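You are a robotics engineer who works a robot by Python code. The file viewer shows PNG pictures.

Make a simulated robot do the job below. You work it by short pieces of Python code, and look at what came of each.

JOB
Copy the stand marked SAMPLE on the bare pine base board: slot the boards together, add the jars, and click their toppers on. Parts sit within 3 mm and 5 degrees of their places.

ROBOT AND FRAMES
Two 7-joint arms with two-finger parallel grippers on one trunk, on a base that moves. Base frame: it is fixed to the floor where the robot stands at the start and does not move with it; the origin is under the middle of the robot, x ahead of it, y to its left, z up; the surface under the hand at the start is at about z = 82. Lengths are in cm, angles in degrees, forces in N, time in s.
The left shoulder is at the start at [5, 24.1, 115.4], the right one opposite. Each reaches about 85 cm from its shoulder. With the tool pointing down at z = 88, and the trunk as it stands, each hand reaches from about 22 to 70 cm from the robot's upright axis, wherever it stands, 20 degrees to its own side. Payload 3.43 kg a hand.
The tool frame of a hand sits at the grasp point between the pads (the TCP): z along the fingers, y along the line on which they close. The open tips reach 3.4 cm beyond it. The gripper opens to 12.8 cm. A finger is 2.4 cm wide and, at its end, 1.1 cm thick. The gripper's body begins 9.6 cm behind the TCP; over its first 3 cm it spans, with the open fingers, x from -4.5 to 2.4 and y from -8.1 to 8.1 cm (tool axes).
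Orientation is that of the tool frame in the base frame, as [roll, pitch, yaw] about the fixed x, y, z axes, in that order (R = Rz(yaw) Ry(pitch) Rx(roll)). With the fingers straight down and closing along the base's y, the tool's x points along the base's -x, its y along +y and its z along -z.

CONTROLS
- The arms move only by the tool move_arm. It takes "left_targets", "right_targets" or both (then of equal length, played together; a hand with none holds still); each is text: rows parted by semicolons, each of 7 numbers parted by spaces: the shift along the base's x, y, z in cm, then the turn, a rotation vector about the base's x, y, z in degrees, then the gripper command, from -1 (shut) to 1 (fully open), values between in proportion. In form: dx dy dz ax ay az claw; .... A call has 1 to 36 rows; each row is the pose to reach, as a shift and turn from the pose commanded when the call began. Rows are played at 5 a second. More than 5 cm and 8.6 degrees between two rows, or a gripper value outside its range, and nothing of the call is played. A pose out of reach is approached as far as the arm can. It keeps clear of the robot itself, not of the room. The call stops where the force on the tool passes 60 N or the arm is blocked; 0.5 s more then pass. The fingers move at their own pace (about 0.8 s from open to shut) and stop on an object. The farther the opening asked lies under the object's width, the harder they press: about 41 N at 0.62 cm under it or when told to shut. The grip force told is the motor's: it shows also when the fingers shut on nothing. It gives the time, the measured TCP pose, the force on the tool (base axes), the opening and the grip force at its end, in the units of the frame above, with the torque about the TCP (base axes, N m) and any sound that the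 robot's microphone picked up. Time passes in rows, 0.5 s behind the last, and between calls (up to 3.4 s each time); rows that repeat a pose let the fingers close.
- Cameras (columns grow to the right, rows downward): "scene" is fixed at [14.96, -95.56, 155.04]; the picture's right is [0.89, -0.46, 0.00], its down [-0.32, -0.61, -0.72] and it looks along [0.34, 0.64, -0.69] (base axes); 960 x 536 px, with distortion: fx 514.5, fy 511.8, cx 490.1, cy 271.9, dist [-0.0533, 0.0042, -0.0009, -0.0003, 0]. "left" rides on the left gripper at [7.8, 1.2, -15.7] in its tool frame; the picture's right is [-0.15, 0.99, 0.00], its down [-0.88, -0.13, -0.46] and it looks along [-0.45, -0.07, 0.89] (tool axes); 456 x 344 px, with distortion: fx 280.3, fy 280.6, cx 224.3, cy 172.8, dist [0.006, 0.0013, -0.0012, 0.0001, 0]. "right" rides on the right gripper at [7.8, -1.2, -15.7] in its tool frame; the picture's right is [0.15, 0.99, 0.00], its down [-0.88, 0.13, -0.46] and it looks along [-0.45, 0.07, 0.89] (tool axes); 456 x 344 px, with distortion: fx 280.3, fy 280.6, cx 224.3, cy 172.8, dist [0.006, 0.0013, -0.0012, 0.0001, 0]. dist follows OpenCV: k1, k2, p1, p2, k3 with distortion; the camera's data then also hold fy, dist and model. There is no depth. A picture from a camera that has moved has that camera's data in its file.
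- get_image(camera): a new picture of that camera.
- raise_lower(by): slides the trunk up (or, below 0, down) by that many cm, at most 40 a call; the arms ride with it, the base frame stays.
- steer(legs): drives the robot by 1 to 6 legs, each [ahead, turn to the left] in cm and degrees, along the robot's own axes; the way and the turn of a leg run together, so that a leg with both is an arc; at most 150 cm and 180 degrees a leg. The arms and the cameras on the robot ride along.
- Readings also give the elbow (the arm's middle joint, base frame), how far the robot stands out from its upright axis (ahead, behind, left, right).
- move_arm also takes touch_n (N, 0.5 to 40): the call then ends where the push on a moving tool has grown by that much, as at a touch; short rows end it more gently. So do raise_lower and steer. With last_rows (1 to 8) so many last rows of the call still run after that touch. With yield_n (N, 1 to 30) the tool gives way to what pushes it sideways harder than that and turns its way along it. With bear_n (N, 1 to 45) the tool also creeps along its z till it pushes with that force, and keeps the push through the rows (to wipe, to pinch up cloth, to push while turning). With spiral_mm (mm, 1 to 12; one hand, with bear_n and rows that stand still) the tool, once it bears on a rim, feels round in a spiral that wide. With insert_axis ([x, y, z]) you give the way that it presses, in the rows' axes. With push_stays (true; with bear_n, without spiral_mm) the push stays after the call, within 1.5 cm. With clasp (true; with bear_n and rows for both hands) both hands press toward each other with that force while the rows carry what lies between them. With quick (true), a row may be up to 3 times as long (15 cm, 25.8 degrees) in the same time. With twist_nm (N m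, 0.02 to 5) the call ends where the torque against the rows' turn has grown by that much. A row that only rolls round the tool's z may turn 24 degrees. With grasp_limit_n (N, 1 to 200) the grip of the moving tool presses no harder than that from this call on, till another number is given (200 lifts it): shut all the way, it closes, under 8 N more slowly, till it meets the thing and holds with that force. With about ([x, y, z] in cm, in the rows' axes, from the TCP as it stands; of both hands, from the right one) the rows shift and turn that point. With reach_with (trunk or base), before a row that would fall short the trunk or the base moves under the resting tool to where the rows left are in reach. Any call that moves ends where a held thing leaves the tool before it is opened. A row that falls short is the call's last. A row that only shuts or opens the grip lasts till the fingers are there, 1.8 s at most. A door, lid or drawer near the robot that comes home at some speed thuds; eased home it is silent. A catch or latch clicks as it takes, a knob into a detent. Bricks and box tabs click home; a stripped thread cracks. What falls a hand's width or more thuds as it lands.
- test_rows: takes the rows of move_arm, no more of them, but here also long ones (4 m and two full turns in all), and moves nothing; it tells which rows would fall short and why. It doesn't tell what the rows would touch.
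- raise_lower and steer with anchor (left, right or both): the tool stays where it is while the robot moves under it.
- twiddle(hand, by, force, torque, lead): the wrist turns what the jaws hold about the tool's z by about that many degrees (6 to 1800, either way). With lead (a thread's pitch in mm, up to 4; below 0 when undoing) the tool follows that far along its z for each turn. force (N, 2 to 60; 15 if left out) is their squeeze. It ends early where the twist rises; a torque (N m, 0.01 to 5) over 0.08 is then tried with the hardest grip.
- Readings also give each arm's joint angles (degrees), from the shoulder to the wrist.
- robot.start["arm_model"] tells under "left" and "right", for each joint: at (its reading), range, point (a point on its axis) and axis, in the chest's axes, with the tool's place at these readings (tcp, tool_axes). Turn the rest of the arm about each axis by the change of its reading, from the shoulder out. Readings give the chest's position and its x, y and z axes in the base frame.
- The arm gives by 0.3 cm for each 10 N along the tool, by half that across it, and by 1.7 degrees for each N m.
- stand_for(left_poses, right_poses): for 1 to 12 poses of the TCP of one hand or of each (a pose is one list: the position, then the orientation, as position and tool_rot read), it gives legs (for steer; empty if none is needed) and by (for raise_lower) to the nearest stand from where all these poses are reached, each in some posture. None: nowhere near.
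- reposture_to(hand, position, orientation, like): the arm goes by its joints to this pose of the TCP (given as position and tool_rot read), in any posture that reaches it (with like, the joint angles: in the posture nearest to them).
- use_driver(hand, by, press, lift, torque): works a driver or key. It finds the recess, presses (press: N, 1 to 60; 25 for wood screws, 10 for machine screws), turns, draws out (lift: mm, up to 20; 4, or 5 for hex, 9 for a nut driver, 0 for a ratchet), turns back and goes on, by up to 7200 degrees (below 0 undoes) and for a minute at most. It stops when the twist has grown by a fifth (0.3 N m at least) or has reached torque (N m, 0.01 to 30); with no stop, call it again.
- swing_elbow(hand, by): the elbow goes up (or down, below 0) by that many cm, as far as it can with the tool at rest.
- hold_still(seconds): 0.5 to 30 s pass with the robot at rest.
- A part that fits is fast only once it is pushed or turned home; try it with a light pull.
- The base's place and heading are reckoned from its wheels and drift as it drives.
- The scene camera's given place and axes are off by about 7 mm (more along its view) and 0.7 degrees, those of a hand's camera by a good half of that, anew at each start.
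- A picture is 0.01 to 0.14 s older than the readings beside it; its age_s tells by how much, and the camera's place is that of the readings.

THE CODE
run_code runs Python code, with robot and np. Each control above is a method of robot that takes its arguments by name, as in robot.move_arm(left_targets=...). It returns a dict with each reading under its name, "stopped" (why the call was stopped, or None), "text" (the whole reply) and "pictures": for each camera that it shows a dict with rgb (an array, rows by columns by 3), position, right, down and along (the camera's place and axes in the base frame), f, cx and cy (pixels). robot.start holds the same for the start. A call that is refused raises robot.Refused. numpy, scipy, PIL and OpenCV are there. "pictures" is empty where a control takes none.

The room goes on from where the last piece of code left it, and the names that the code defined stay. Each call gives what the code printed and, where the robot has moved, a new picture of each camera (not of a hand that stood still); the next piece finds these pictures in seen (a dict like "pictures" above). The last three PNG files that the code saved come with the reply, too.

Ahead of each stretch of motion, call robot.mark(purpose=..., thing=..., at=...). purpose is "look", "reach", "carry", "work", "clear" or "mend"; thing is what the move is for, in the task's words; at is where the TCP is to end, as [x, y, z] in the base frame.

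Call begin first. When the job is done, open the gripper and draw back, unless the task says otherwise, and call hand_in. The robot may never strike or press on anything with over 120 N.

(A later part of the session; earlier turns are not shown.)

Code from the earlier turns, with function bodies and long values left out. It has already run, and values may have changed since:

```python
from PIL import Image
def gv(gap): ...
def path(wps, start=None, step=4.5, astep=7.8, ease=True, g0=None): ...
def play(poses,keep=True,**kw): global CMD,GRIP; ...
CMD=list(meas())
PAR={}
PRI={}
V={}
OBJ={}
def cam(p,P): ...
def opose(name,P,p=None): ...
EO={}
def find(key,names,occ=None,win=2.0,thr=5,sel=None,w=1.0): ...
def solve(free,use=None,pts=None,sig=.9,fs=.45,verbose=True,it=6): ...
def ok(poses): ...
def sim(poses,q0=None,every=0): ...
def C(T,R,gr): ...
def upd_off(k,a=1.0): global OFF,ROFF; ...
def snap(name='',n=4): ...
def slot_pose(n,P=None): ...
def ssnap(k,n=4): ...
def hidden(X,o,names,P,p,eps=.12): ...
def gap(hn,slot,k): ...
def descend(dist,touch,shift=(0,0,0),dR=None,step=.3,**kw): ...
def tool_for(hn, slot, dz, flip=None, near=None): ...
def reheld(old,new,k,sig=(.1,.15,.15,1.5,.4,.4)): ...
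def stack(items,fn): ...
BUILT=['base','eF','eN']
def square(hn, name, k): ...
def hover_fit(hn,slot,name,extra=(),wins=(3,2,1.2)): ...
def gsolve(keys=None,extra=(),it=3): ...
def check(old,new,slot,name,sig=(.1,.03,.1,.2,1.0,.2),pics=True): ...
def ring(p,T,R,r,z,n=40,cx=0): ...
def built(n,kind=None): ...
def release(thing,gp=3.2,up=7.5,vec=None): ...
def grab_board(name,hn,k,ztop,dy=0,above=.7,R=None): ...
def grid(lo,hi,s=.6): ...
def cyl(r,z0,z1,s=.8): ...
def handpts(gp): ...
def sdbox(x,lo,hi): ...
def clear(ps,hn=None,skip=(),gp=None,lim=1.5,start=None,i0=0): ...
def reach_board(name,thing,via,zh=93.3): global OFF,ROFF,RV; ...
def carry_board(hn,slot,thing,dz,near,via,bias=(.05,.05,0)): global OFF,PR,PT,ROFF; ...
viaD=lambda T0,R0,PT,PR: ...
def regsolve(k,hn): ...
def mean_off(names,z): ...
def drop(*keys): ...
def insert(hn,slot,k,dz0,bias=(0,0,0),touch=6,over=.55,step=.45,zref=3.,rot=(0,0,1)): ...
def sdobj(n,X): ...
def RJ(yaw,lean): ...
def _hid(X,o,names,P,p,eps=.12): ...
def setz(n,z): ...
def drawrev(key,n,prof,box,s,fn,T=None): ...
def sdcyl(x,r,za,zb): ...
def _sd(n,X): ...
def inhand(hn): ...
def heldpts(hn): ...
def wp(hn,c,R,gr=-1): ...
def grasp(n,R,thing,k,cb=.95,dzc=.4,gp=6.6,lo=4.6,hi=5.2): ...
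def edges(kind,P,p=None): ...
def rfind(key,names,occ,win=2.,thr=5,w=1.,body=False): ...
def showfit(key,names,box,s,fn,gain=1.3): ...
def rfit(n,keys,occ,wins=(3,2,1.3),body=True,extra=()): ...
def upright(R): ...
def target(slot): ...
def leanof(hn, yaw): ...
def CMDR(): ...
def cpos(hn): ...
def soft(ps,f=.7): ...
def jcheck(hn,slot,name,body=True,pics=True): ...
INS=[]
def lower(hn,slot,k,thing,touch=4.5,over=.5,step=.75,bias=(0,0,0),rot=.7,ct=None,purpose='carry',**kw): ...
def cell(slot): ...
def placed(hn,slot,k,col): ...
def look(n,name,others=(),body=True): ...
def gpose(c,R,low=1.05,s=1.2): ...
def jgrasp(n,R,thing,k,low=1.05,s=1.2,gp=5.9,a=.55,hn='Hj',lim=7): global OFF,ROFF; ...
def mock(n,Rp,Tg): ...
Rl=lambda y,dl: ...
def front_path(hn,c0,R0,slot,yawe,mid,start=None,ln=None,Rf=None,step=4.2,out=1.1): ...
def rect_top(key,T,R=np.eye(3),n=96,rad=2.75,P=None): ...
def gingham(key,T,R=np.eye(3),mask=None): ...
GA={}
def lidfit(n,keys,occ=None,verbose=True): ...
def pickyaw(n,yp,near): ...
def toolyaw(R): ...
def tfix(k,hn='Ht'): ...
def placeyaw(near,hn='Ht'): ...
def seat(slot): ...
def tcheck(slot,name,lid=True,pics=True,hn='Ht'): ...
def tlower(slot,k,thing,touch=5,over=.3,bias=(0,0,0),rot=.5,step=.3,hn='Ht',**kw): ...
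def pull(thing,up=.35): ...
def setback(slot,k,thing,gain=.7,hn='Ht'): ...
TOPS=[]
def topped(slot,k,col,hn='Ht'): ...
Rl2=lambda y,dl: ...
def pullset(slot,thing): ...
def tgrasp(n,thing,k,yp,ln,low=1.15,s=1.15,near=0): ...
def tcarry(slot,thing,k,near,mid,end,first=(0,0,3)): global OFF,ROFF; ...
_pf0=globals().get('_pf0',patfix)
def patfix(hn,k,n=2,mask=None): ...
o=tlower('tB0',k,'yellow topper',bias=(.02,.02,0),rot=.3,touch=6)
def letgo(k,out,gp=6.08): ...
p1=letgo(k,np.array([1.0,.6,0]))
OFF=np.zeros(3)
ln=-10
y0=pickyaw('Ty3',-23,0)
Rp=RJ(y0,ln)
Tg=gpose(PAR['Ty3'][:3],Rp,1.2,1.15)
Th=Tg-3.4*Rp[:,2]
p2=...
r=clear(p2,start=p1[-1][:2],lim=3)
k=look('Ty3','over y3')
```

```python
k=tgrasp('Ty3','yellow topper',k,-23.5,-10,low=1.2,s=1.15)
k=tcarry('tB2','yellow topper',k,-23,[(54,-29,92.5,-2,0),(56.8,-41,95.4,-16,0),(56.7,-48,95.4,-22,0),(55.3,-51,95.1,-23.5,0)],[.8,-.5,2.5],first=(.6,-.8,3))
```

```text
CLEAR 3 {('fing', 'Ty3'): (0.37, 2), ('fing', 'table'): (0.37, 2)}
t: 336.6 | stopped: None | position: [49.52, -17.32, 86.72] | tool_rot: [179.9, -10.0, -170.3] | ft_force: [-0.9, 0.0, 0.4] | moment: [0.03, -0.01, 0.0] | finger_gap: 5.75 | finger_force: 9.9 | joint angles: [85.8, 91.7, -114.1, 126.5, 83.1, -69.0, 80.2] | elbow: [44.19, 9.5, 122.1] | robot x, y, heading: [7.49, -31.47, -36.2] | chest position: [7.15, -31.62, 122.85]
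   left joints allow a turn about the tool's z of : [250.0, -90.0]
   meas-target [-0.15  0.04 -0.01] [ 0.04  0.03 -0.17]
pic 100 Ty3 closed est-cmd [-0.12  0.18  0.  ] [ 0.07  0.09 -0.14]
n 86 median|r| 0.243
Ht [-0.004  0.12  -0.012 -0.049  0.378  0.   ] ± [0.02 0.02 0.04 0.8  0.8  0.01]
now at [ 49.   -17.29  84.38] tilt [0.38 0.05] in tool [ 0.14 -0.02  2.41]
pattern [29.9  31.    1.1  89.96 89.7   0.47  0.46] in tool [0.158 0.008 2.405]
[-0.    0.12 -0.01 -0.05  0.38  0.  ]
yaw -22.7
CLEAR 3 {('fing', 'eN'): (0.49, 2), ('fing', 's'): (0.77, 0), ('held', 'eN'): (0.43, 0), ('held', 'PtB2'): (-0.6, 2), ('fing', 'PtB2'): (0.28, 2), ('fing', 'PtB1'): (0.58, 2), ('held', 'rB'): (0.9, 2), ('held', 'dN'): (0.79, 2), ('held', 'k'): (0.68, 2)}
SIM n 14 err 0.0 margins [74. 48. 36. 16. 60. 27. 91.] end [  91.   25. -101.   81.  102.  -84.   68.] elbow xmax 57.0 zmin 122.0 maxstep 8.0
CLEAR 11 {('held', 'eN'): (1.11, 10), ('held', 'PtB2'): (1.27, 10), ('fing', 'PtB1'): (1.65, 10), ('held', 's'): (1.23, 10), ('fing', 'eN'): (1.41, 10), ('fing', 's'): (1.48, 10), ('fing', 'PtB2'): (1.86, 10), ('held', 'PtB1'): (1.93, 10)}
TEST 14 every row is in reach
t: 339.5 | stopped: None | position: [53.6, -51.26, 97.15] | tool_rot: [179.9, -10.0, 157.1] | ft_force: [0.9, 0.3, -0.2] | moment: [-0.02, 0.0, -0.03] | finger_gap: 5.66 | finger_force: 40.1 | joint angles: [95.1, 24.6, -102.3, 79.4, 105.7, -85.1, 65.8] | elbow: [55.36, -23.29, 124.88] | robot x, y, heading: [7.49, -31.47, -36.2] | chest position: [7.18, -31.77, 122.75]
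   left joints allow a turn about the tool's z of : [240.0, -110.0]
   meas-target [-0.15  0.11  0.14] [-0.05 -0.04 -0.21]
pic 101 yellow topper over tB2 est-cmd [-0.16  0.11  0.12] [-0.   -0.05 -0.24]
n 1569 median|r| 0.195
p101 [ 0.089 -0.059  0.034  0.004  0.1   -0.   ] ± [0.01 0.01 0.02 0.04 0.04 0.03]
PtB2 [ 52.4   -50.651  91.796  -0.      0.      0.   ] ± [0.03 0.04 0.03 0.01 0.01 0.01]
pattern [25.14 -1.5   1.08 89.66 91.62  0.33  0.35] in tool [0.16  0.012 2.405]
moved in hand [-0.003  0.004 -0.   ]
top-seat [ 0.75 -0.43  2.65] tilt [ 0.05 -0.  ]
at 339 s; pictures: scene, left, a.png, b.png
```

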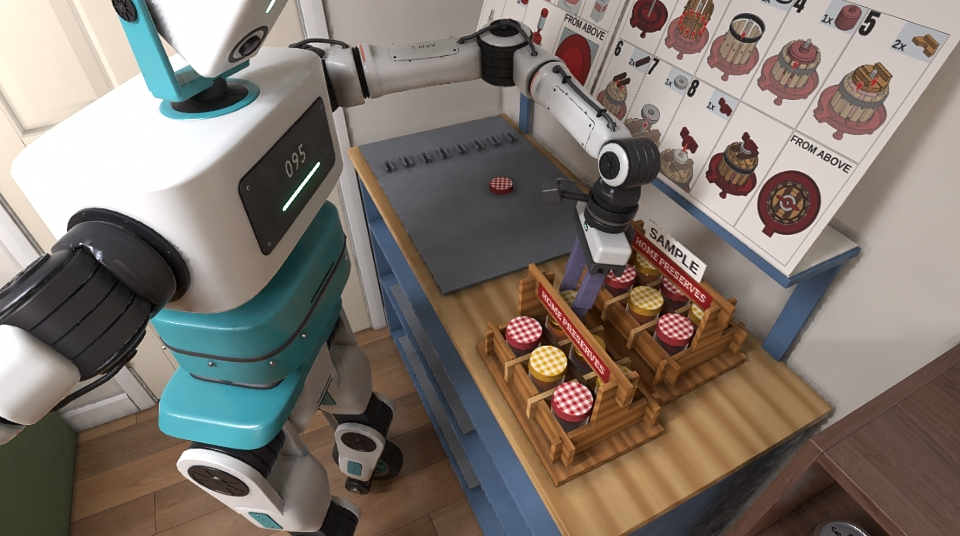

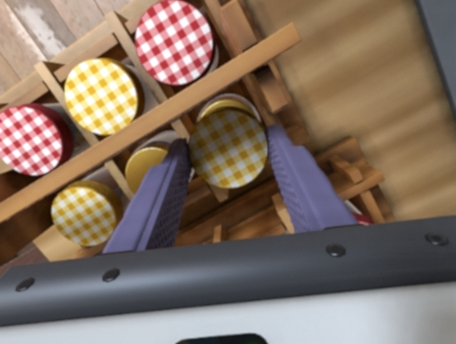

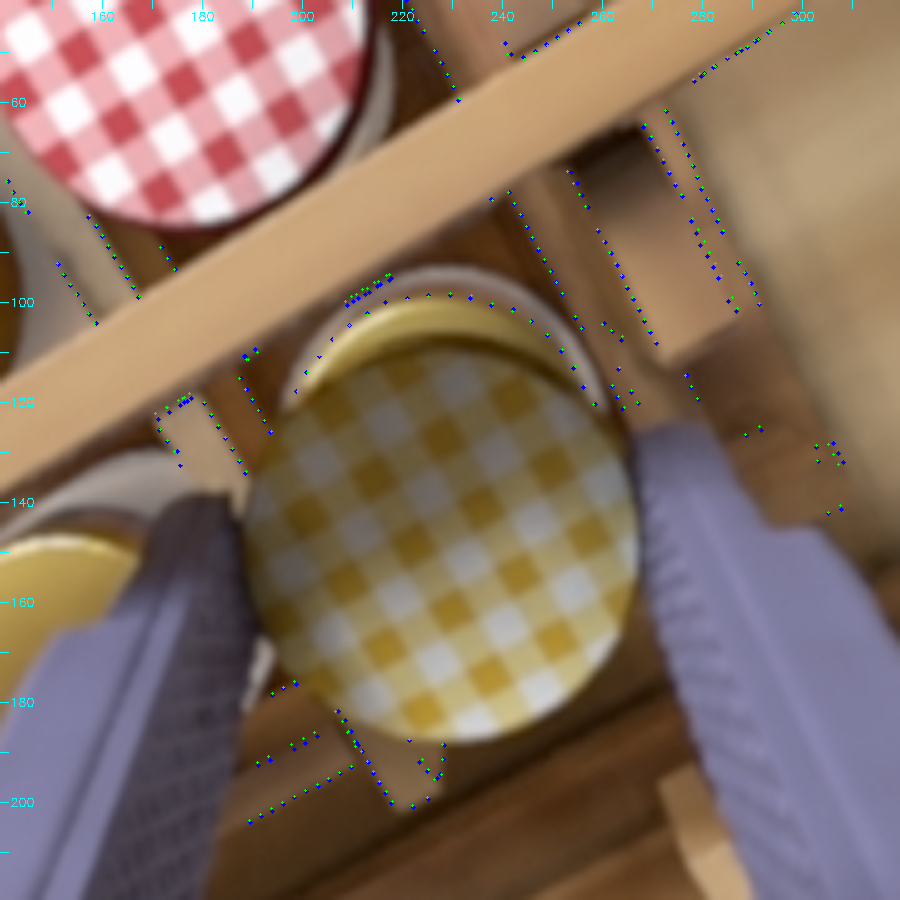

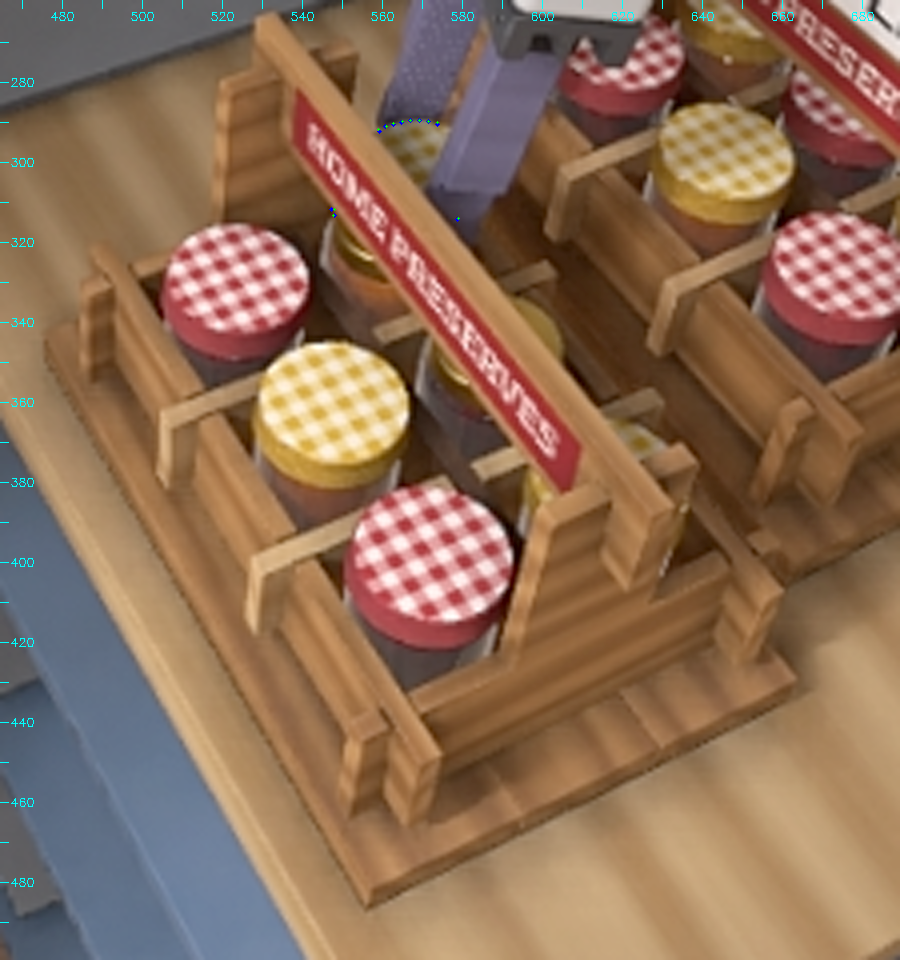

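```python
o=tlower('tB2',k,'yellow topper',bias=(.02,0,0),rot=.3,touch=6)
k=tcheck('tB2','y3 on tB2',lid=False,pics=False)
if 'snap' in str(o.get('heard')): k,good=pullset('tB2','yellow topper')
```

```text
t: 341.5 | stopped: None | position: [52.99, -50.84, 94.47] | tool_rot: [179.8, -10.1, 157.7] | ft_force: [0.3, 1.9, 4.3] | moment: [0.01, 0.06, 0.0] | finger_gap: 5.66 | finger_force: 40.2 | joint angles: [93.7, 24.9, -104.6, 81.1, 104.9, -81.6, 67.2] | elbow: [55.57, -23.05, 123.97] | robot x, y, heading: [7.49, -31.47, -36.2] | chest position: [7.2, -31.66, 122.58]
   left joints allow a turn about the tool's z of : [240.0, -110.0]
   heard : snap
   meas-target [-0.03  0.1   0.31] [0.08 0.03 0.37]
   sank 2.68 of 2.65
pic 102 y3 on tB2 est-cmd [-0.04  0.1   0.32] [0.07 0.04 0.28]
n 1691 median|r| 0.207
p102 [ 0.015 -0.071  0.067 -0.006  0.186 -0.065] ± [0.   0.01 0.02 0.04 0.03 0.02]
pattern [33.47 -1.    1.1  89.75 89.14  0.36  0.34] in tool [0.16  0.009 2.405]
moved in hand [ 0.001 -0.003 -0.   ]
top-seat [ 0.06 -0.02  0.03] tilt [ 0.21 -0.06]
t: 342.2 | stopped: None | position: [52.83, -50.89, 94.81] | tool_rot: [179.8, -10.1, 157.7] | ft_force: [0.3, -0.3, -2.4] | moment: [0.03, 0.0, 0.01] | finger_gap: 5.66 | finger_force: 40.2 | joint angles: [94.0, 24.9, -104.4, 81.2, 105.0, -82.0, 67.4] | elbow: [55.2, -23.2, 123.83] | robot x, y, heading: [7.49, -31.47, -36.2] | chest position: [7.24, -31.7, 122.56]
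   left_mean force : [-0.24, 0.13, -3.17]
   right_mean force : [0.52, 0.22, -0.23]
   left joints allow a turn about the tool's z of : [240.0, -110.0]
   meas-target [-0.19  0.05 -0.01] [0.08 0.03 0.37]
pic 103 yellow topper pulled est-cmd [-0.06  0.06 -0.02] [ 0.12 -0.04  0.31]
n 1669 median|r| 0.208
p103 [ 0.029 -0.064  0.066 -0.027  0.196 -0.074] ± [0.   0.01 0.02 0.04 0.03 0.03]
pattern [29.7  -1.    1.1  88.74 90.07  0.34  0.33] in tool [0.164 0.008 2.406]
moved in hand [-0.003 -0.002 -0.   ]
top-seat [ 0.05 -0.06  0.35] tilt [ 0.14 -0.09]
to centre [0.16 0.06 0.  ]
t: 343.2 | stopped: None | position: [53.16, -50.96, 94.43] | tool_rot: [179.9, -10.1, 157.7] | ft_force: [-0.7, 1.8, 4.2] | moment: [0.02, 0.04, -0.02] | finger_gap: 5.66 | finger_force: 40.7 | joint angles: [93.5, 24.9, -104.4, 80.9, 104.7, -81.8, 67.0] | elbow: [55.45, -23.25, 123.85] | robot x, y, heading: [7.49, -31.47, -36.2] | chest position: [7.2, -31.67, 122.58]
   left joints allow a turn about the tool's z of : [240.0, -110.0]
   meas-target [ 0.03 -0.06  0.16] [-0.01  0.07  0.39]
pic 104 yellow topper down est-cmd [0.01 0.01 0.13] [0.03 0.06 0.28]
n 1648 median|r| 0.207
p104 [-0.013 -0.015  0.129 -0.008  0.165 -0.083] ± [0.   0.01 0.02 0.04 0.03 0.03]
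pattern [32.1  -1.    1.1  90.06 89.49  0.36  0.33] in tool [0.163 0.007 2.406]
moved in hand [ 0.001 -0.001  0.   ]
top-seat [ 0.19 -0.02  0.02] tilt [ 0.21 -0.02]
off nominal [ 0.05 -0.04  0.01] [ 0.02 -0.04]
at 343 s; pictures: scene, left
```

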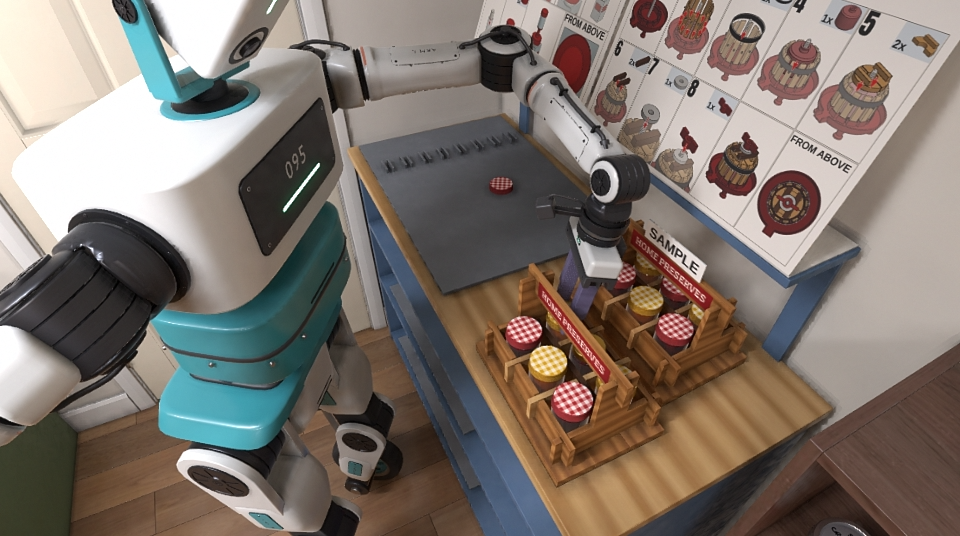

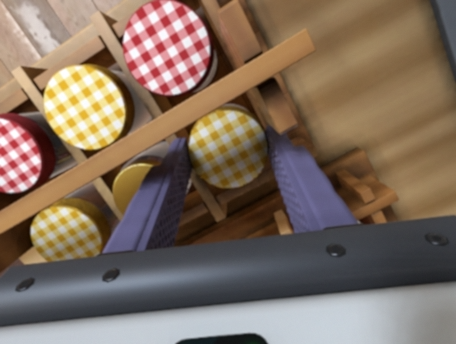

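```python
topped('tB2',k,'y')
p1=letgo(k,np.array([1.0,-.3,0]));upd_off(k);clear([(p[0]+OFF*[1,1,0],p[1],p[2]) for p in p1],lim=.8,start=(CMD[0]+OFF,CMD[1]));OFF=np.zeros(3);ROFF=np.zeros(3)
y0=pickyaw('Tr1',-1.4,-20);print(y0)
for ln in(2,4,6):
    Rp=RJ(y0,ln);Tg=gpose(PAR['Tr1'][:3],Rp,1.18,1.15);Th=Tg-3.4*Rp[:,2];pp=[(Th,Rp,gv(7)),(Tg,Rp,gv(7)),(Tg+[-1,-.8,3],Rp,gv(7))];print(ln,end=' ');clear(pp,start=pp[0][:2],lim=5,skip=['Tr1','table'])
ln=5;Rp=RJ(y0,ln);Tg=gpose(PAR['Tr1'][:3],Rp,1.18,1.15);Th=Tg-3.4*Rp[:,2]
p2=path([((57,-45,98.5),RJ(-23,-8),gv(6.08)),((59.5,-30,96.3),RJ(-26,-3),gv(7)),((63.5,-12,93),RJ(-29,3),gv(7)),((65.8,-4,91.2),Rp,gv(7)),C(Th,Rp,gv(7))],start=p1[-1][:2],g0=gv(6.08))
q=sim(p1+p2+[(Tg,Rp,0)],every=3);r=clear(p2,start=p1[-1][:2],lim=3)
assert all(v[0]>1.5 for v in r.values()) and ok(p1+p2+[(Tg,Rp,0)])
robot.mark(purpose='clear',thing='yellow topper',at=p1[-1][0].tolist());play(p1)
robot.mark(purpose='reach',thing='red topper',at=Th.tolist());play(soft(p2))
k=look('Tr1','over r1');GA['Tr1']=patfix('Tr1',k)
```

```text
tB2 off nominal [ 0.05 -0.04  0.01] [ 0.02 -0.04]
CLEAR 3 {('fing', 'eN'): (0.73, 0), ('fing', 'PtB1'): (0.32, 0), ('fing', 'PtB2'): (0.5, 0), ('fing', 'QtB2'): (0.23, 1)}
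-30.47
2 CLEAR 3 {('body', 'shelf'): (1.92, 1)}
4 CLEAR 3 {('body', 'shelf'): (2.64, 1)}
6 CLEAR 3 {('body', 'shelf'): (3.36, 1)}
   [ 53. -51.  94.] [  94.   25. -104.   81.  105.  -82.   67.] 0.0 [ 56. -23. 124.]
   [ 55. -49.  98.] [  97.   28. -103.   81.  106.  -86.   64.] 0.0 [ 56. -21. 125.]
   [ 58. -37.  98.] [ 101.   52. -106.  102.   99.  -84.   59.] 0.0 [ 56.  -8. 126.]
   [ 61. -24.  95.] [ 101.   77. -110.  113.   90.  -82.   46.] 0.0 [ 50.   3. 124.]
   [ 64. -11.  93.] [ 101.   97. -111.  111.   84.  -78.   22.] 0.0 [ 42.  11. 121.]
   [66. -1. 90.] [ 100.  105. -113.   99.   85.  -72.    0.] 0.0 [ 39.  13. 121.]
SIM n 17 err 0.0 margins [ 69.  42.  28.  30.  57.  29. 105.] end [  98.  102. -119.   96.   86.  -65.    1.] elbow xmax 56.0 zmin 121.0 maxstep 9.0
CLEAR 13 {('fing', 'eN'): (2.08, 2), ('fing', 's'): (2.41, 0), ('fing', 'PtB1'): (2.61, 0), ('fing', 'PtB2'): (2.64, 0), ('fing', 'QtB2'): (2.19, 0), ('fing', 'sample'): (2.91, 2), ('fing', 'Tr1'): (2.39, 12)}
TEST 17 every row is in reach
t: 345.1 | stopped: None | position: [54.46, -51.3, 97.64] | tool_rot: [179.9, -10.1, 157.5] | ft_force: [0.5, -0.1, -0.3] | moment: [0.0, 0.01, 0.01] | finger_gap: 6.06 | finger_force: 0.0 | joint angles: [95.8, 24.4, -102.2, 77.4, 106.6, -86.0, 64.6] | elbow: [55.06, -23.63, 125.03] | robot x, y, heading: [7.49, -31.47, -36.2] | chest position: [7.23, -31.69, 122.57]
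   left joints allow a turn about the tool's z of : [230.0, -110.0]
   meas-target [-0.15  0.11 -0.06] [-0.01  0.07  0.19]
t: 348.3 | stopped: None | position: [66.22, -1.35, 90.25] | tool_rot: [179.9, 4.9, 149.8] | ft_force: [-0.4, -0.4, 0.3] | moment: [-0.02, 0.01, 0.01] | finger_gap: 6.97 | finger_force: 0.0 | joint angles: [98.3, 104.8, -112.0, 98.7, 85.4, -71.6, 0.7] | elbow: [38.67, 12.69, 120.92] | robot x, y, heading: [7.49, -31.47, -36.2] | chest position: [7.12, -31.76, 122.47]
   left joints allow a turn about the tool's z of : [170.0, -170.0]
   meas-target [-0.23 -0.05  0.16] [0.14 0.04 0.28]
pic 105 over r1 est-cmd [-0.14 -0.05  0.16] [ 0.19 -0.01  0.19]
n 111 median|r| 0.25
Tr1 [66.86  -1.645 84.401 -0.     0.     0.   ] ± [0.02 0.02 0.03 0.01 0.01 0.01]
in tool [-0.12  0.01  5.88]
pattern [ 31.71 -30.5    1.1   89.87 -89.85   0.48   0.48] in tool [66.88 -1.67 84.4 ]
at 348 s; pictures: scene, left, a.png
```

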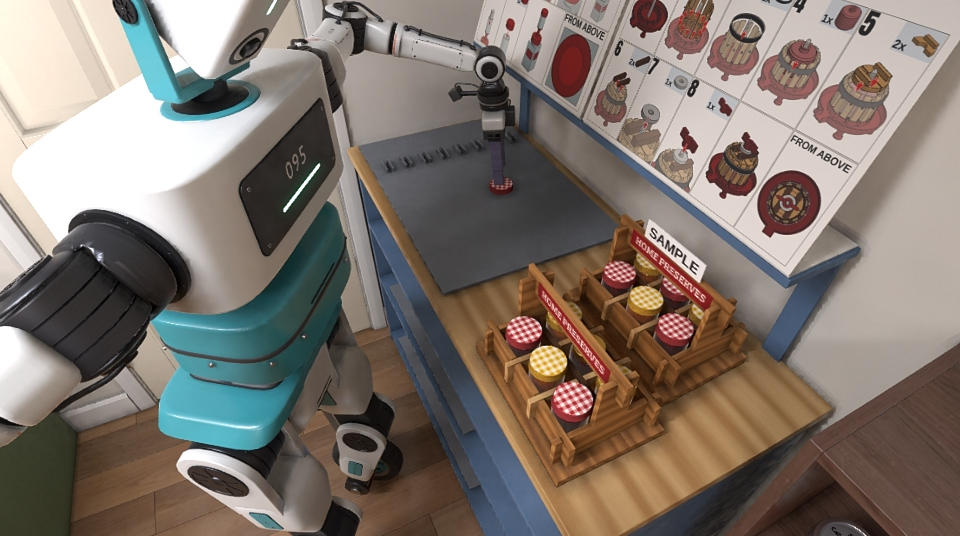

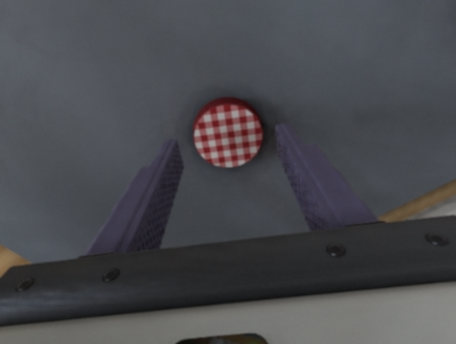

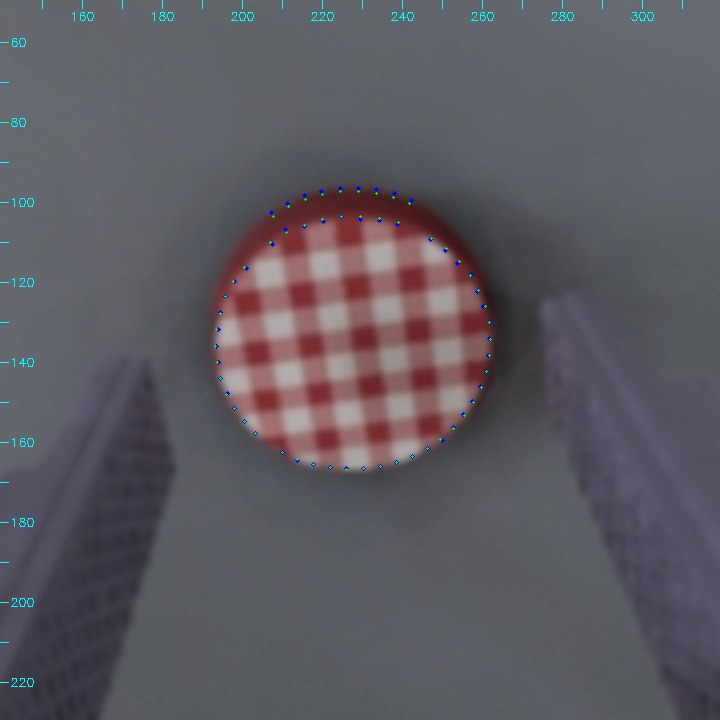

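```python
n='PtB1';keys=['95','96','98'];PRI[n]=(np.r_[PAR[n][:2],91.8,0,0,0],np.array([.06,.06,.02,.01,.01,.01]));keys+=['101','102','104']
for win in(2,1.3):
    for key in keys: rfind(key,[n],BUILT+['PtB0','PtB1','PtB2','Ht'],win=win)
    solve([n],use=[(q,n) for q in keys],it=3,verbose=False)
print(PAR[n][:3].round(2),(PAR[n][:3]-cell('tB1')[0]).round(2))
_pf1=globals().get('_pf1',patfix)
def patfix(hn,k,n=2,mask=None):
    T,R=opose(hn,PAR,V[k]);p=V[k];a=np.linspace(-2,2,9);Q=np.array([[x,y,0] for x in a for y in a if np.hypot(x,y)<2.4])+T
    f=hidden(Q,cam(p,PAR)[0],['s','eF','eN'],PAR,p).mean()
    if f>.3: print('topper mostly hidden by the sign',round(f,2));return None
    return _pf1(hn,k,n)
k=tgrasp('Tr1','red topper',k,-1.4,5,low=1.18,s=1.15,near=-20)
k=tcarry('tB1','red topper',k,0,[(62,-16,91,-22,0),(57.8,-36,95.5,-10,0),(56.8,-47.5,95.9,-4,0),(55.6,-55,95.6,-1.4,0)],[.8,0,2.6],first=(-1,-.9,3))
```

```text
[ 52.46 -57.88  91.8 ] [ 0.1   0.02 -0.03]
CLEAR 3 {('fing', 'Tr1'): (0.38, 2), ('fing', 'table'): (0.32, 2)}
t: 350.2 | stopped: None | position: [66.74, -1.4, 86.71] | tool_rot: [179.8, 4.9, 149.7] | ft_force: [-0.7, -0.5, -0.3] | moment: [0.01, 0.01, -0.02] | finger_gap: 5.8 | finger_force: 6.8 | joint angles: [95.5, 101.6, -116.7, 95.6, 86.4, -64.1, 0.9] | elbow: [40.02, 12.47, 121.18] | robot x, y, heading: [7.49, -31.47, -36.2] | chest position: [7.12, -31.76, 122.47]
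   left joints allow a turn about the tool's z of : [170.0, -170.0]
   meas-target [-0.01  0.12  0.09] [ 0.33 -0.02  0.3 ]
pic 106 Tr1 closed est-cmd [-0.06  0.1   0.12] [0.35 0.04 0.33]
n 84 median|r| 0.201
Ht [ 0.03   0.144 -0.012  0.138  0.623 -0.   ] ± [0.02 0.02 0.04 0.74 0.68 0.01]
now at [66.91 -1.53 84.39] tilt [ 0.62 -0.14] in tool [-0.05  0.    2.36]
pattern [ 27.29 -30.5    1.1   90.03 -90.03   0.45   0.47] in tool [-0.041 -0.008  2.347]
[ 0.03  0.14 -0.01  0.14  0.62 -0.  ]
Traceback (most recent call last):
  File "code155", line 13, in <module>
    k=tgrasp('Tr1','red topper',k,-1.4,5,low=1.18,s=1.15,near=-20)
  File "code145", line 6, in tgrasp
    assert 5.55<last['left_finger_gap']<5.78 and abs(fitq[3:5]).max()<1.6 and abs(fitq[:3]).max()<.3
           ^^^^^^^^^^^^^^^^^^^^^^^^^^^^^^^^^^^^^^^^^^^^^^^^^^^^^^^^^^^^^^^^^^^^^^^^^^^^^^^^^^^^^^^^^
AssertionError
at 350 s; pictures: scene, left, a.png
```

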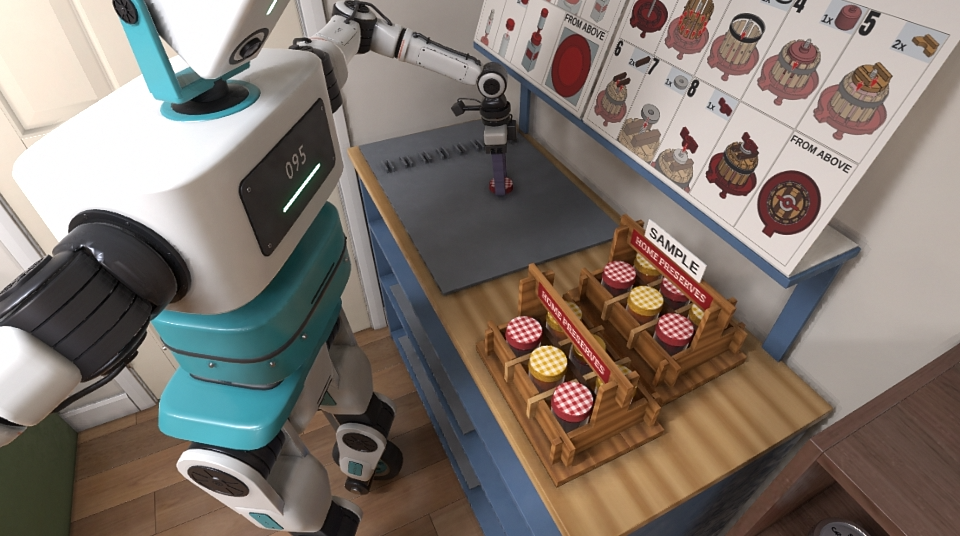

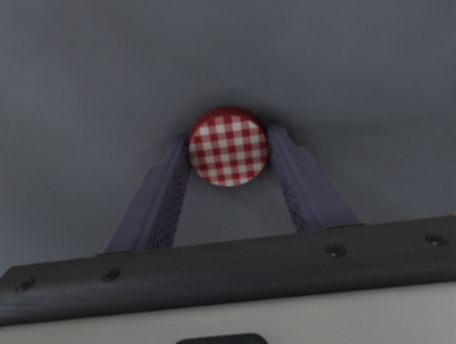

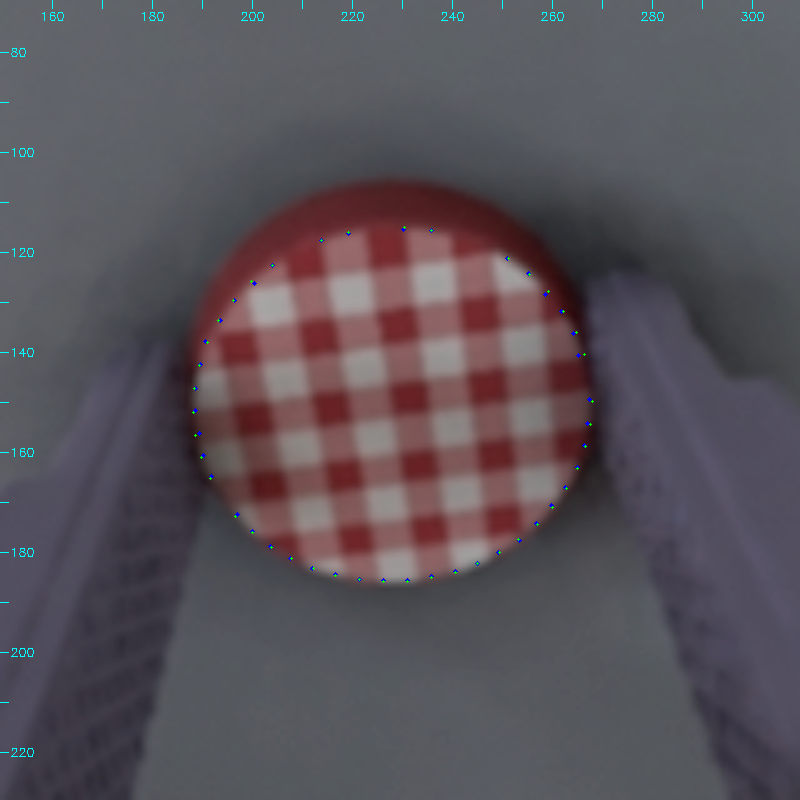

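```python
k='106'
k=tcarry('tB1','red topper',k,0,[(62,-16,91,-22,0),(57.8,-36,95.5,-10,0),(56.8,-47.5,95.9,-4,0),(55.6,-55,95.6,-1.4,0)],[.8,0,2.6],first=(-1,-.9,3))
```

```text
yaw -1.2
CLEAR 3 {('held', 'PtB1'): (-0.6, 2), ('fing', 'PtB1'): (0.27, 2), ('fing', 'QtB0'): (0.62, 2), ('fing', 'QtB2'): (0.48, 2), ('fing', 'PtB2'): (0.75, 2), ('fing', 'PtB0'): (0.89, 2), ('held', 'rB'): (0.78, 2), ('held', 'dF'): (0.8, 2), ('held', 'dN'): (0.72, 2), ('held', 'k'): (0.75, 2)}
SIM n 18 err 0.0 margins [69. 37. 34. 23. 72. 32. 72.] end [  93.   14. -102.   79.   90.  -80.  100.] elbow xmax 56.0 zmin 121.0 maxstep 11.0
CLEAR 15 {('held', 'sample'): (1.99, 9), ('held', 'QtB2'): (1.58, 14), ('fing', 'QtB2'): (1.49, 14), ('held', 'PtB1'): (1.37, 14), ('fing', 'PtB1'): (1.84, 14), ('held', 's'): (1.36, 14), ('fing', 'PtB0'): (1.98, 14), ('fing', 'PtB2'): (1.95, 14), ('fing', 'QtB0'): (1.61, 14)}
TEST 18 every row is in reach
t: 354.0 | stopped: None | position: [52.89, -57.9, 97.28] | tool_rot: [179.6, 4.8, 178.7] | ft_force: [0.9, 0.4, -0.5] | moment: [-0.01, 0.02, 0.04] | finger_gap: 5.7 | finger_force: 40.2 | joint angles: [96.3, 14.4, -102.4, 78.0, 93.6, -81.8, 97.9] | elbow: [53.65, -28.35, 125.13] | robot x, y, heading: [7.49, -31.47, -36.2] | chest position: [7.33, -31.55, 122.33]
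   left joints allow a turn about the tool's z of : [270.0, -70.0]
   meas-target [-0.13 -0.02  0.17] [ 0.22  0.04 -0.08]
pic 107 red topper over tB1 est-cmd [-0.    0.03  0.13] [ 0.21  0.07 -0.08]
n 1828 median|r| 0.212
p107 [-0.022 -0.073 -0.011 -0.007 -0.012 -0.021] ± [0.   0.01 0.01 0.05 0.03 0.02]
PtB1 [ 52.457 -57.881  91.804   0.      0.      0.   ] ± [0.05 0.06 0.03 0.01 0.01 0.01]
pattern [ 32.09  -1.5    1.1   85.05 -91.15   0.34   0.35] in tool [-0.026 -0.012  2.346]
moved in hand [-0.015  0.005 -0.   ]
top-seat [ 0.76 -0.04  2.72] tilt [ 0.05 -0.21]
at 354 s; pictures: scene, left, a.png, b.png
```

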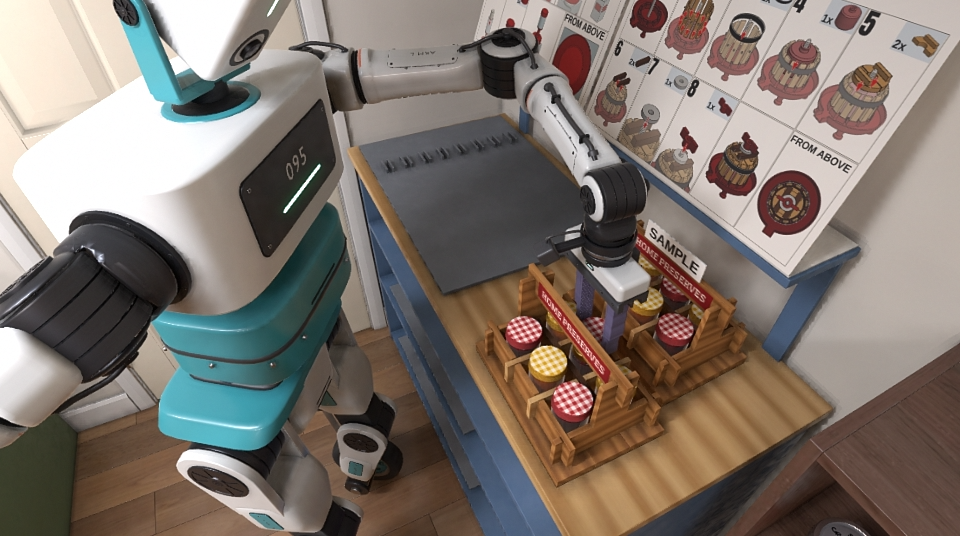

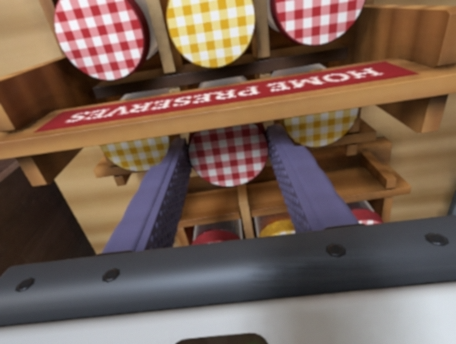

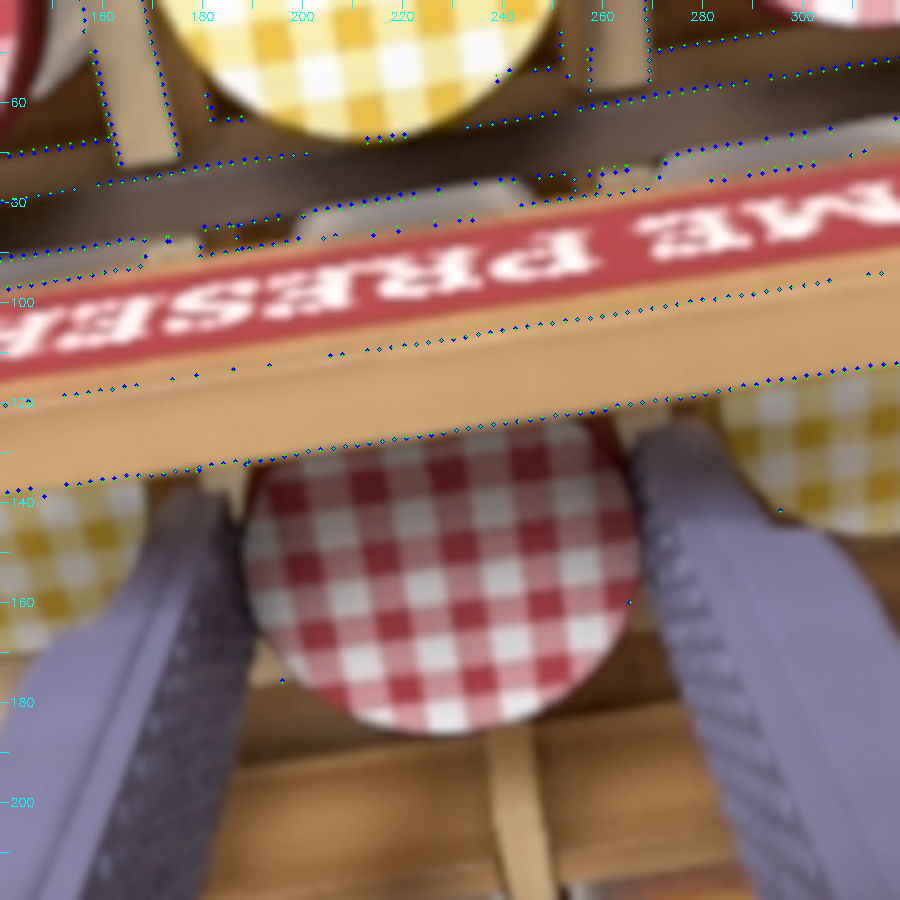

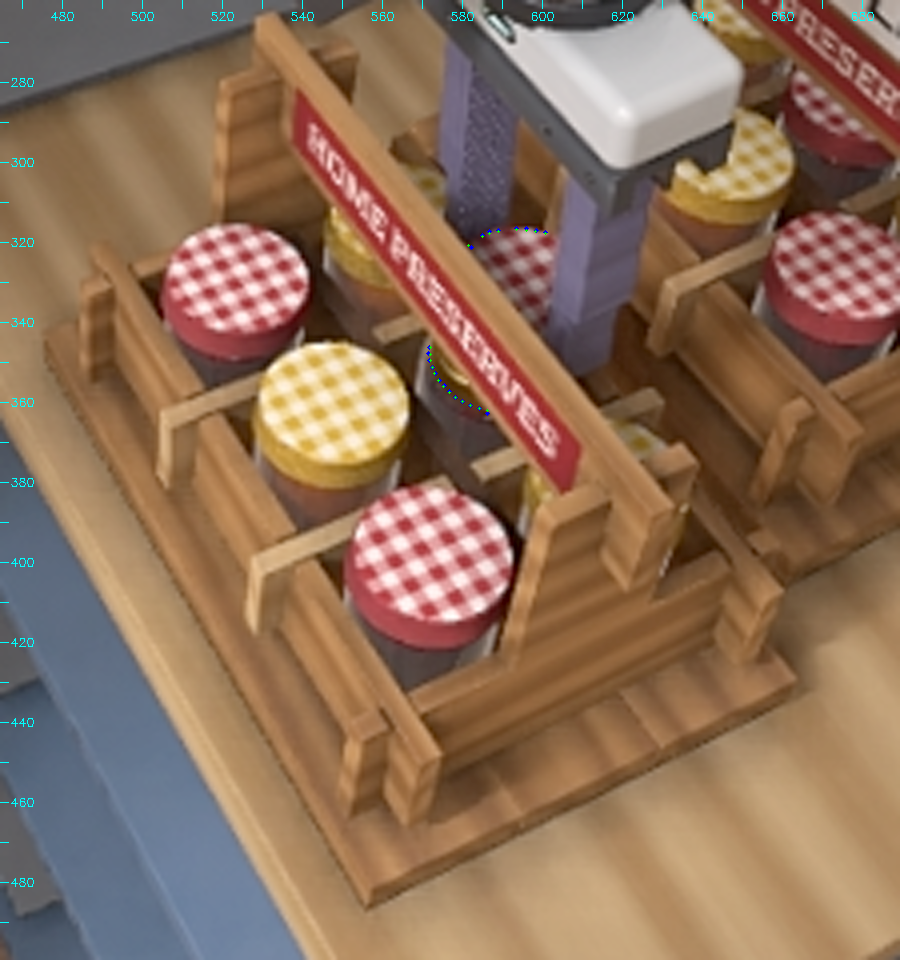

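```python
o=tlower('tB1',k,'red topper',bias=(.02,0,0),rot=.3,touch=6)
k=tcheck('tB1','r1 on tB1',lid=False,pics=False)
if 'snap' in str(o.get('heard')): k,good=pullset('tB1','red topper')
```

```text
t: 356.1 | stopped: None | position: [52.19, -57.81, 94.43] | tool_rot: [179.7, 4.9, 178.7] | ft_force: [0.1, 0.3, 2.7] | moment: [-0.03, -0.03, -0.03] | finger_gap: 5.7 | finger_force: 40.5 | joint angles: [93.5, 14.1, -103.5, 79.0, 91.0, -79.3, 99.7] | elbow: [53.33, -28.67, 123.92] | robot x, y, heading: [7.49, -31.47, -36.2] | chest position: [7.31, -31.55, 122.34]
   left joints allow a turn about the tool's z of : [270.0, -70.0]
   heard : snap
   meas-target [-0.09  0.02  0.24] [ 0.18 -0.04 -0.09]
   sank 2.85 of 2.72
pic 108 r1 on tB1 est-cmd [-0.02  0.04  0.2 ] [ 0.15  0.   -0.1 ]
n 1759 median|r| 0.227
p108 [-0.045 -0.069  0.05   0.014 -0.041  0.018] ± [0.   0.01 0.01 0.05 0.04 0.02]
topper mostly hidden by the sign 0.83
moved in hand [0. 0. 0.]
top-seat [-0.02  0.02 -0.07] tilt [-0.06 -0.1 ]
t: 356.8 | stopped: None | position: [52.26, -57.74, 94.6] | tool_rot: [179.6, 4.8, 178.7] | ft_force: [0.0, -0.3, -3.0] | moment: [0.03, -0.02, -0.02] | finger_gap: 5.7 | finger_force: 40.3 | joint angles: [93.8, 14.2, -103.2, 79.1, 91.4, -79.8, 99.5] | elbow: [53.58, -28.48, 123.89] | robot x, y, heading: [7.49, -31.47, -36.2] | chest position: [7.34, -31.57, 122.32]
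   left_mean force : [0.11, 0.12, -2.1]
   right_mean force : [0.07, -0.2, 0.1]
   left joints allow a turn about the tool's z of : [270.0, -70.0]
   meas-target [-0.02  0.09 -0.18] [ 0.28  0.05 -0.08]
pic 109 red topper pulled est-cmd [ 0.    0.13 -0.16] [ 0.32  0.14 -0.14]
n 1734 median|r| 0.223
p109 [-0.006 -0.043  0.101  0.019 -0.017  0.051] ± [0.   0.01 0.01 0.05 0.04 0.02]
topper mostly hidden by the sign 0.71
moved in hand [0. 0. 0.]
top-seat [0.04 0.14 0.22] tilt [ 0.1  -0.28]
to centre [-0.08 -0.22  0.  ]
t: 357.9 | stopped: None | position: [52.22, -57.9, 94.42] | tool_rot: [179.6, 4.9, 178.7] | ft_force: [-0.5, 2.0, 3.0] | moment: [0.05, 0.01, 0.01] | finger_gap: 5.7 | finger_force: 41.0 | joint angles: [93.7, 13.6, -104.2, 78.6, 91.5, -78.8, 99.6] | elbow: [53.49, -28.84, 124.03] | robot x, y, heading: [7.49, -31.47, -36.2] | chest position: [7.1, -31.72, 122.52]
   left joints allow a turn about the tool's z of : [270.0, -70.0]
   meas-target [-0.    0.08  0.19] [ 0.28 -0.05 -0.08]
pic 110 red topper down est-cmd [-0.02  0.08  0.17] [ 0.24 -0.02 -0.15]
n 1776 median|r| 0.23
p110 [-0.048 -0.034  0.048  0.01  -0.04   0.05 ] ± [0.   0.01 0.01 0.05 0.04 0.02]
topper mostly hidden by the sign 0.84
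moved in hand [0. 0. 0.]
top-seat [-0.07 -0.05 -0.06] tilt [-0.07 -0.19]
off nominal [ 0.03 -0.03 -0.07] [ 0.04 -0.  ]
at 358 s; pictures: scene, left
```

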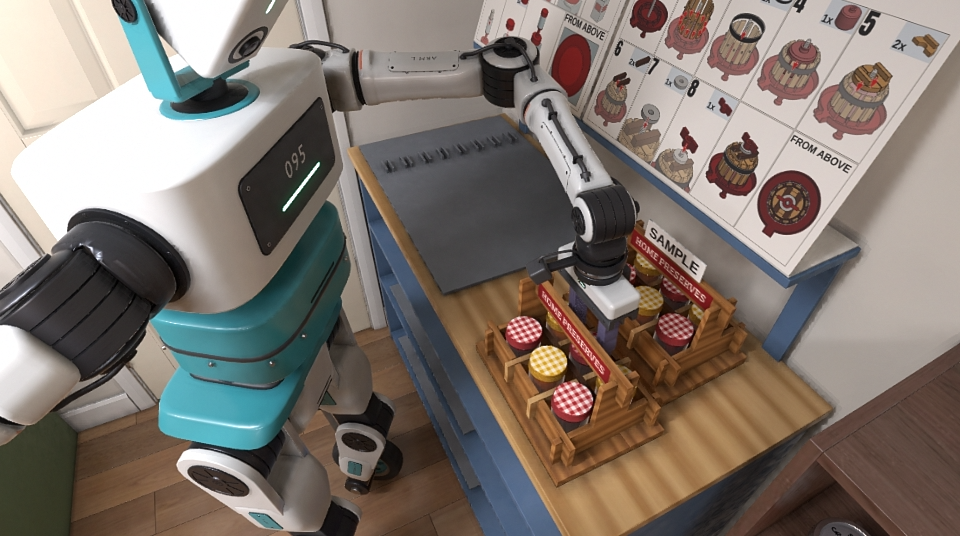

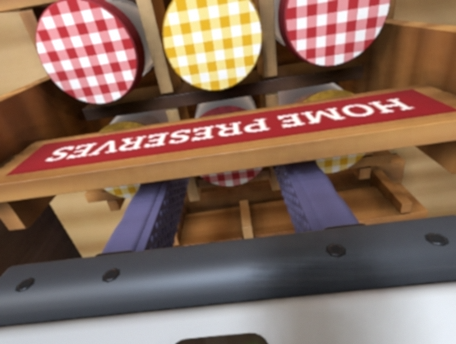

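```python
topped('tB1',k,'r');OFF=np.zeros(3);ROFF=np.zeros(3)
p1=letgo(k,np.array([.9,0,0]),gp=6.08)
p1+=path([((55.3,-57.3,101),RJ(-1.4,-3),gv(7)),((56.3,-56.5,103.5),RJ(-1.4,-9),gv(8))],start=p1[-1][:2],g0=gv(6.08))
sim(p1);r=clear(p1,lim=1.5);assert all(v[0]>.12 for v in r.values()) and ok(p1)
robot.mark(purpose='clear',thing='red topper',at=p1[-1][0].tolist());play(p1)
k=snap('all on');sk=ssnap(k);PRI['p'+k]=(np.zeros(6),np.array([.06]*3+[.06]*3));occ=BUILT+INS
for win in(2,1.5,1.2):
    for key in(k,sk): find(key,BUILT,occ=occ,win=win)
    solve(['p'+k],use=[u for u in EO if u[0] in(k,sk) and u[1] in BUILT],it=4,verbose=win<1.5)
for n in TOPS:
    PAR[n][2]=92.17;g=patfix(n,k);print(n,OBJ[n]['col'],'off nominal',(PAR[n][:3]-slot_pose(n[1:])[0]).round(2)[:2],'checks',g)
Image.fromarray(V[k]['rgb']).resize((1140,860),Image.BICUBIC).save('a.png')
```

```text
tB1 off nominal [ 0.03 -0.03 -0.07] [ 0.04 -0.  ]
SIM n 6 err 0.0 margins [72. 37. 43. 61. 57. 23. 72.] end [ 98.  17. -96.  63. 107. -92.  81.] elbow xmax 54.0 zmin 124.0 maxstep 9.0
CLEAR 6 {('fing', 'dF'): (0.85, 0), ('fing', 'dN'): (0.87, 0), ('fing', 's'): (1.25, 0), ('fing', 'PtB0'): (0.56, 1), ('fing', 'PtB1'): (0.46, 1), ('fing', 'PtB2'): (0.63, 0), ('fing', 'QtB0'): (0.29, 1), ('fing', 'QtB2'): (0.37, 1), ('fing', 'QtB1'): (0.19, 1)}
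TEST 6 every row is in reach
t: 360.8 | stopped: None | position: [56.34, -56.45, 103.46] | tool_rot: [179.9, -9.0, 178.6] | ft_force: [-0.3, 0.3, 0.4] | moment: [0.01, -0.04, -0.01] | finger_gap: 7.99 | finger_force: 0.3 | joint angles: [96.8, 16.9, -94.1, 63.1, 105.5, -92.6, 81.0] | elbow: [53.78, -27.28, 126.0] | robot x, y, heading: [7.49, -31.47, -36.2] | chest position: [7.13, -31.76, 122.51]
   left joints allow a turn about the tool's z of : [250.0, -90.0]
   meas-target [ 0.04  0.05 -0.04] [ 0.1  -0.   -0.02]
pic 111 all on est-cmd [ 0.03  0.04 -0.01] [ 0.14 -0.1  -0.03]
n 1893 median|r| 0.213
pattern [ 52.48  -1.5    1.1   88.4  -90.24   0.48   0.48] in tool [ 44.74 -64.86  92.17]
QtF0 r off nominal [-0.17  0.14] checks -1.5
pattern [ 38.09  -3.5    1.1  -89.24  89.23   0.22   0.46] in tool [ 45.53 -50.68  92.17]
QtF2 r off nominal [ 0.26 -0.23] checks -3.5
pattern [ 45.37  -2.5    1.1  -91.87  89.24   0.37   0.47] in tool [ 45.16 -57.59  92.17]
QtF1 y off nominal [0.07 0.14] checks -2.5
pattern [36.15 -1.5   1.1  90.06 90.35  0.43  0.4 ] in tool [ 52.24 -65.25  92.17]
QtB0 y off nominal [ 0.07 -0.07] checks -1.5
pattern [34.83 -1.    1.1  90.02 89.9   0.39  0.37] in tool [ 52.6  -50.65  92.17]
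QtB2 y off nominal [ 0.06 -0.02] checks -1.0
pattern [ 37.83  -1.5    1.1   90.25 -90.29   0.38   0.36] in tool [ 52.41 -57.9   92.17]
QtB1 r off nominal [0.05 0.01] checks -1.5
at 361 s; pictures: scene, left, a.png
```

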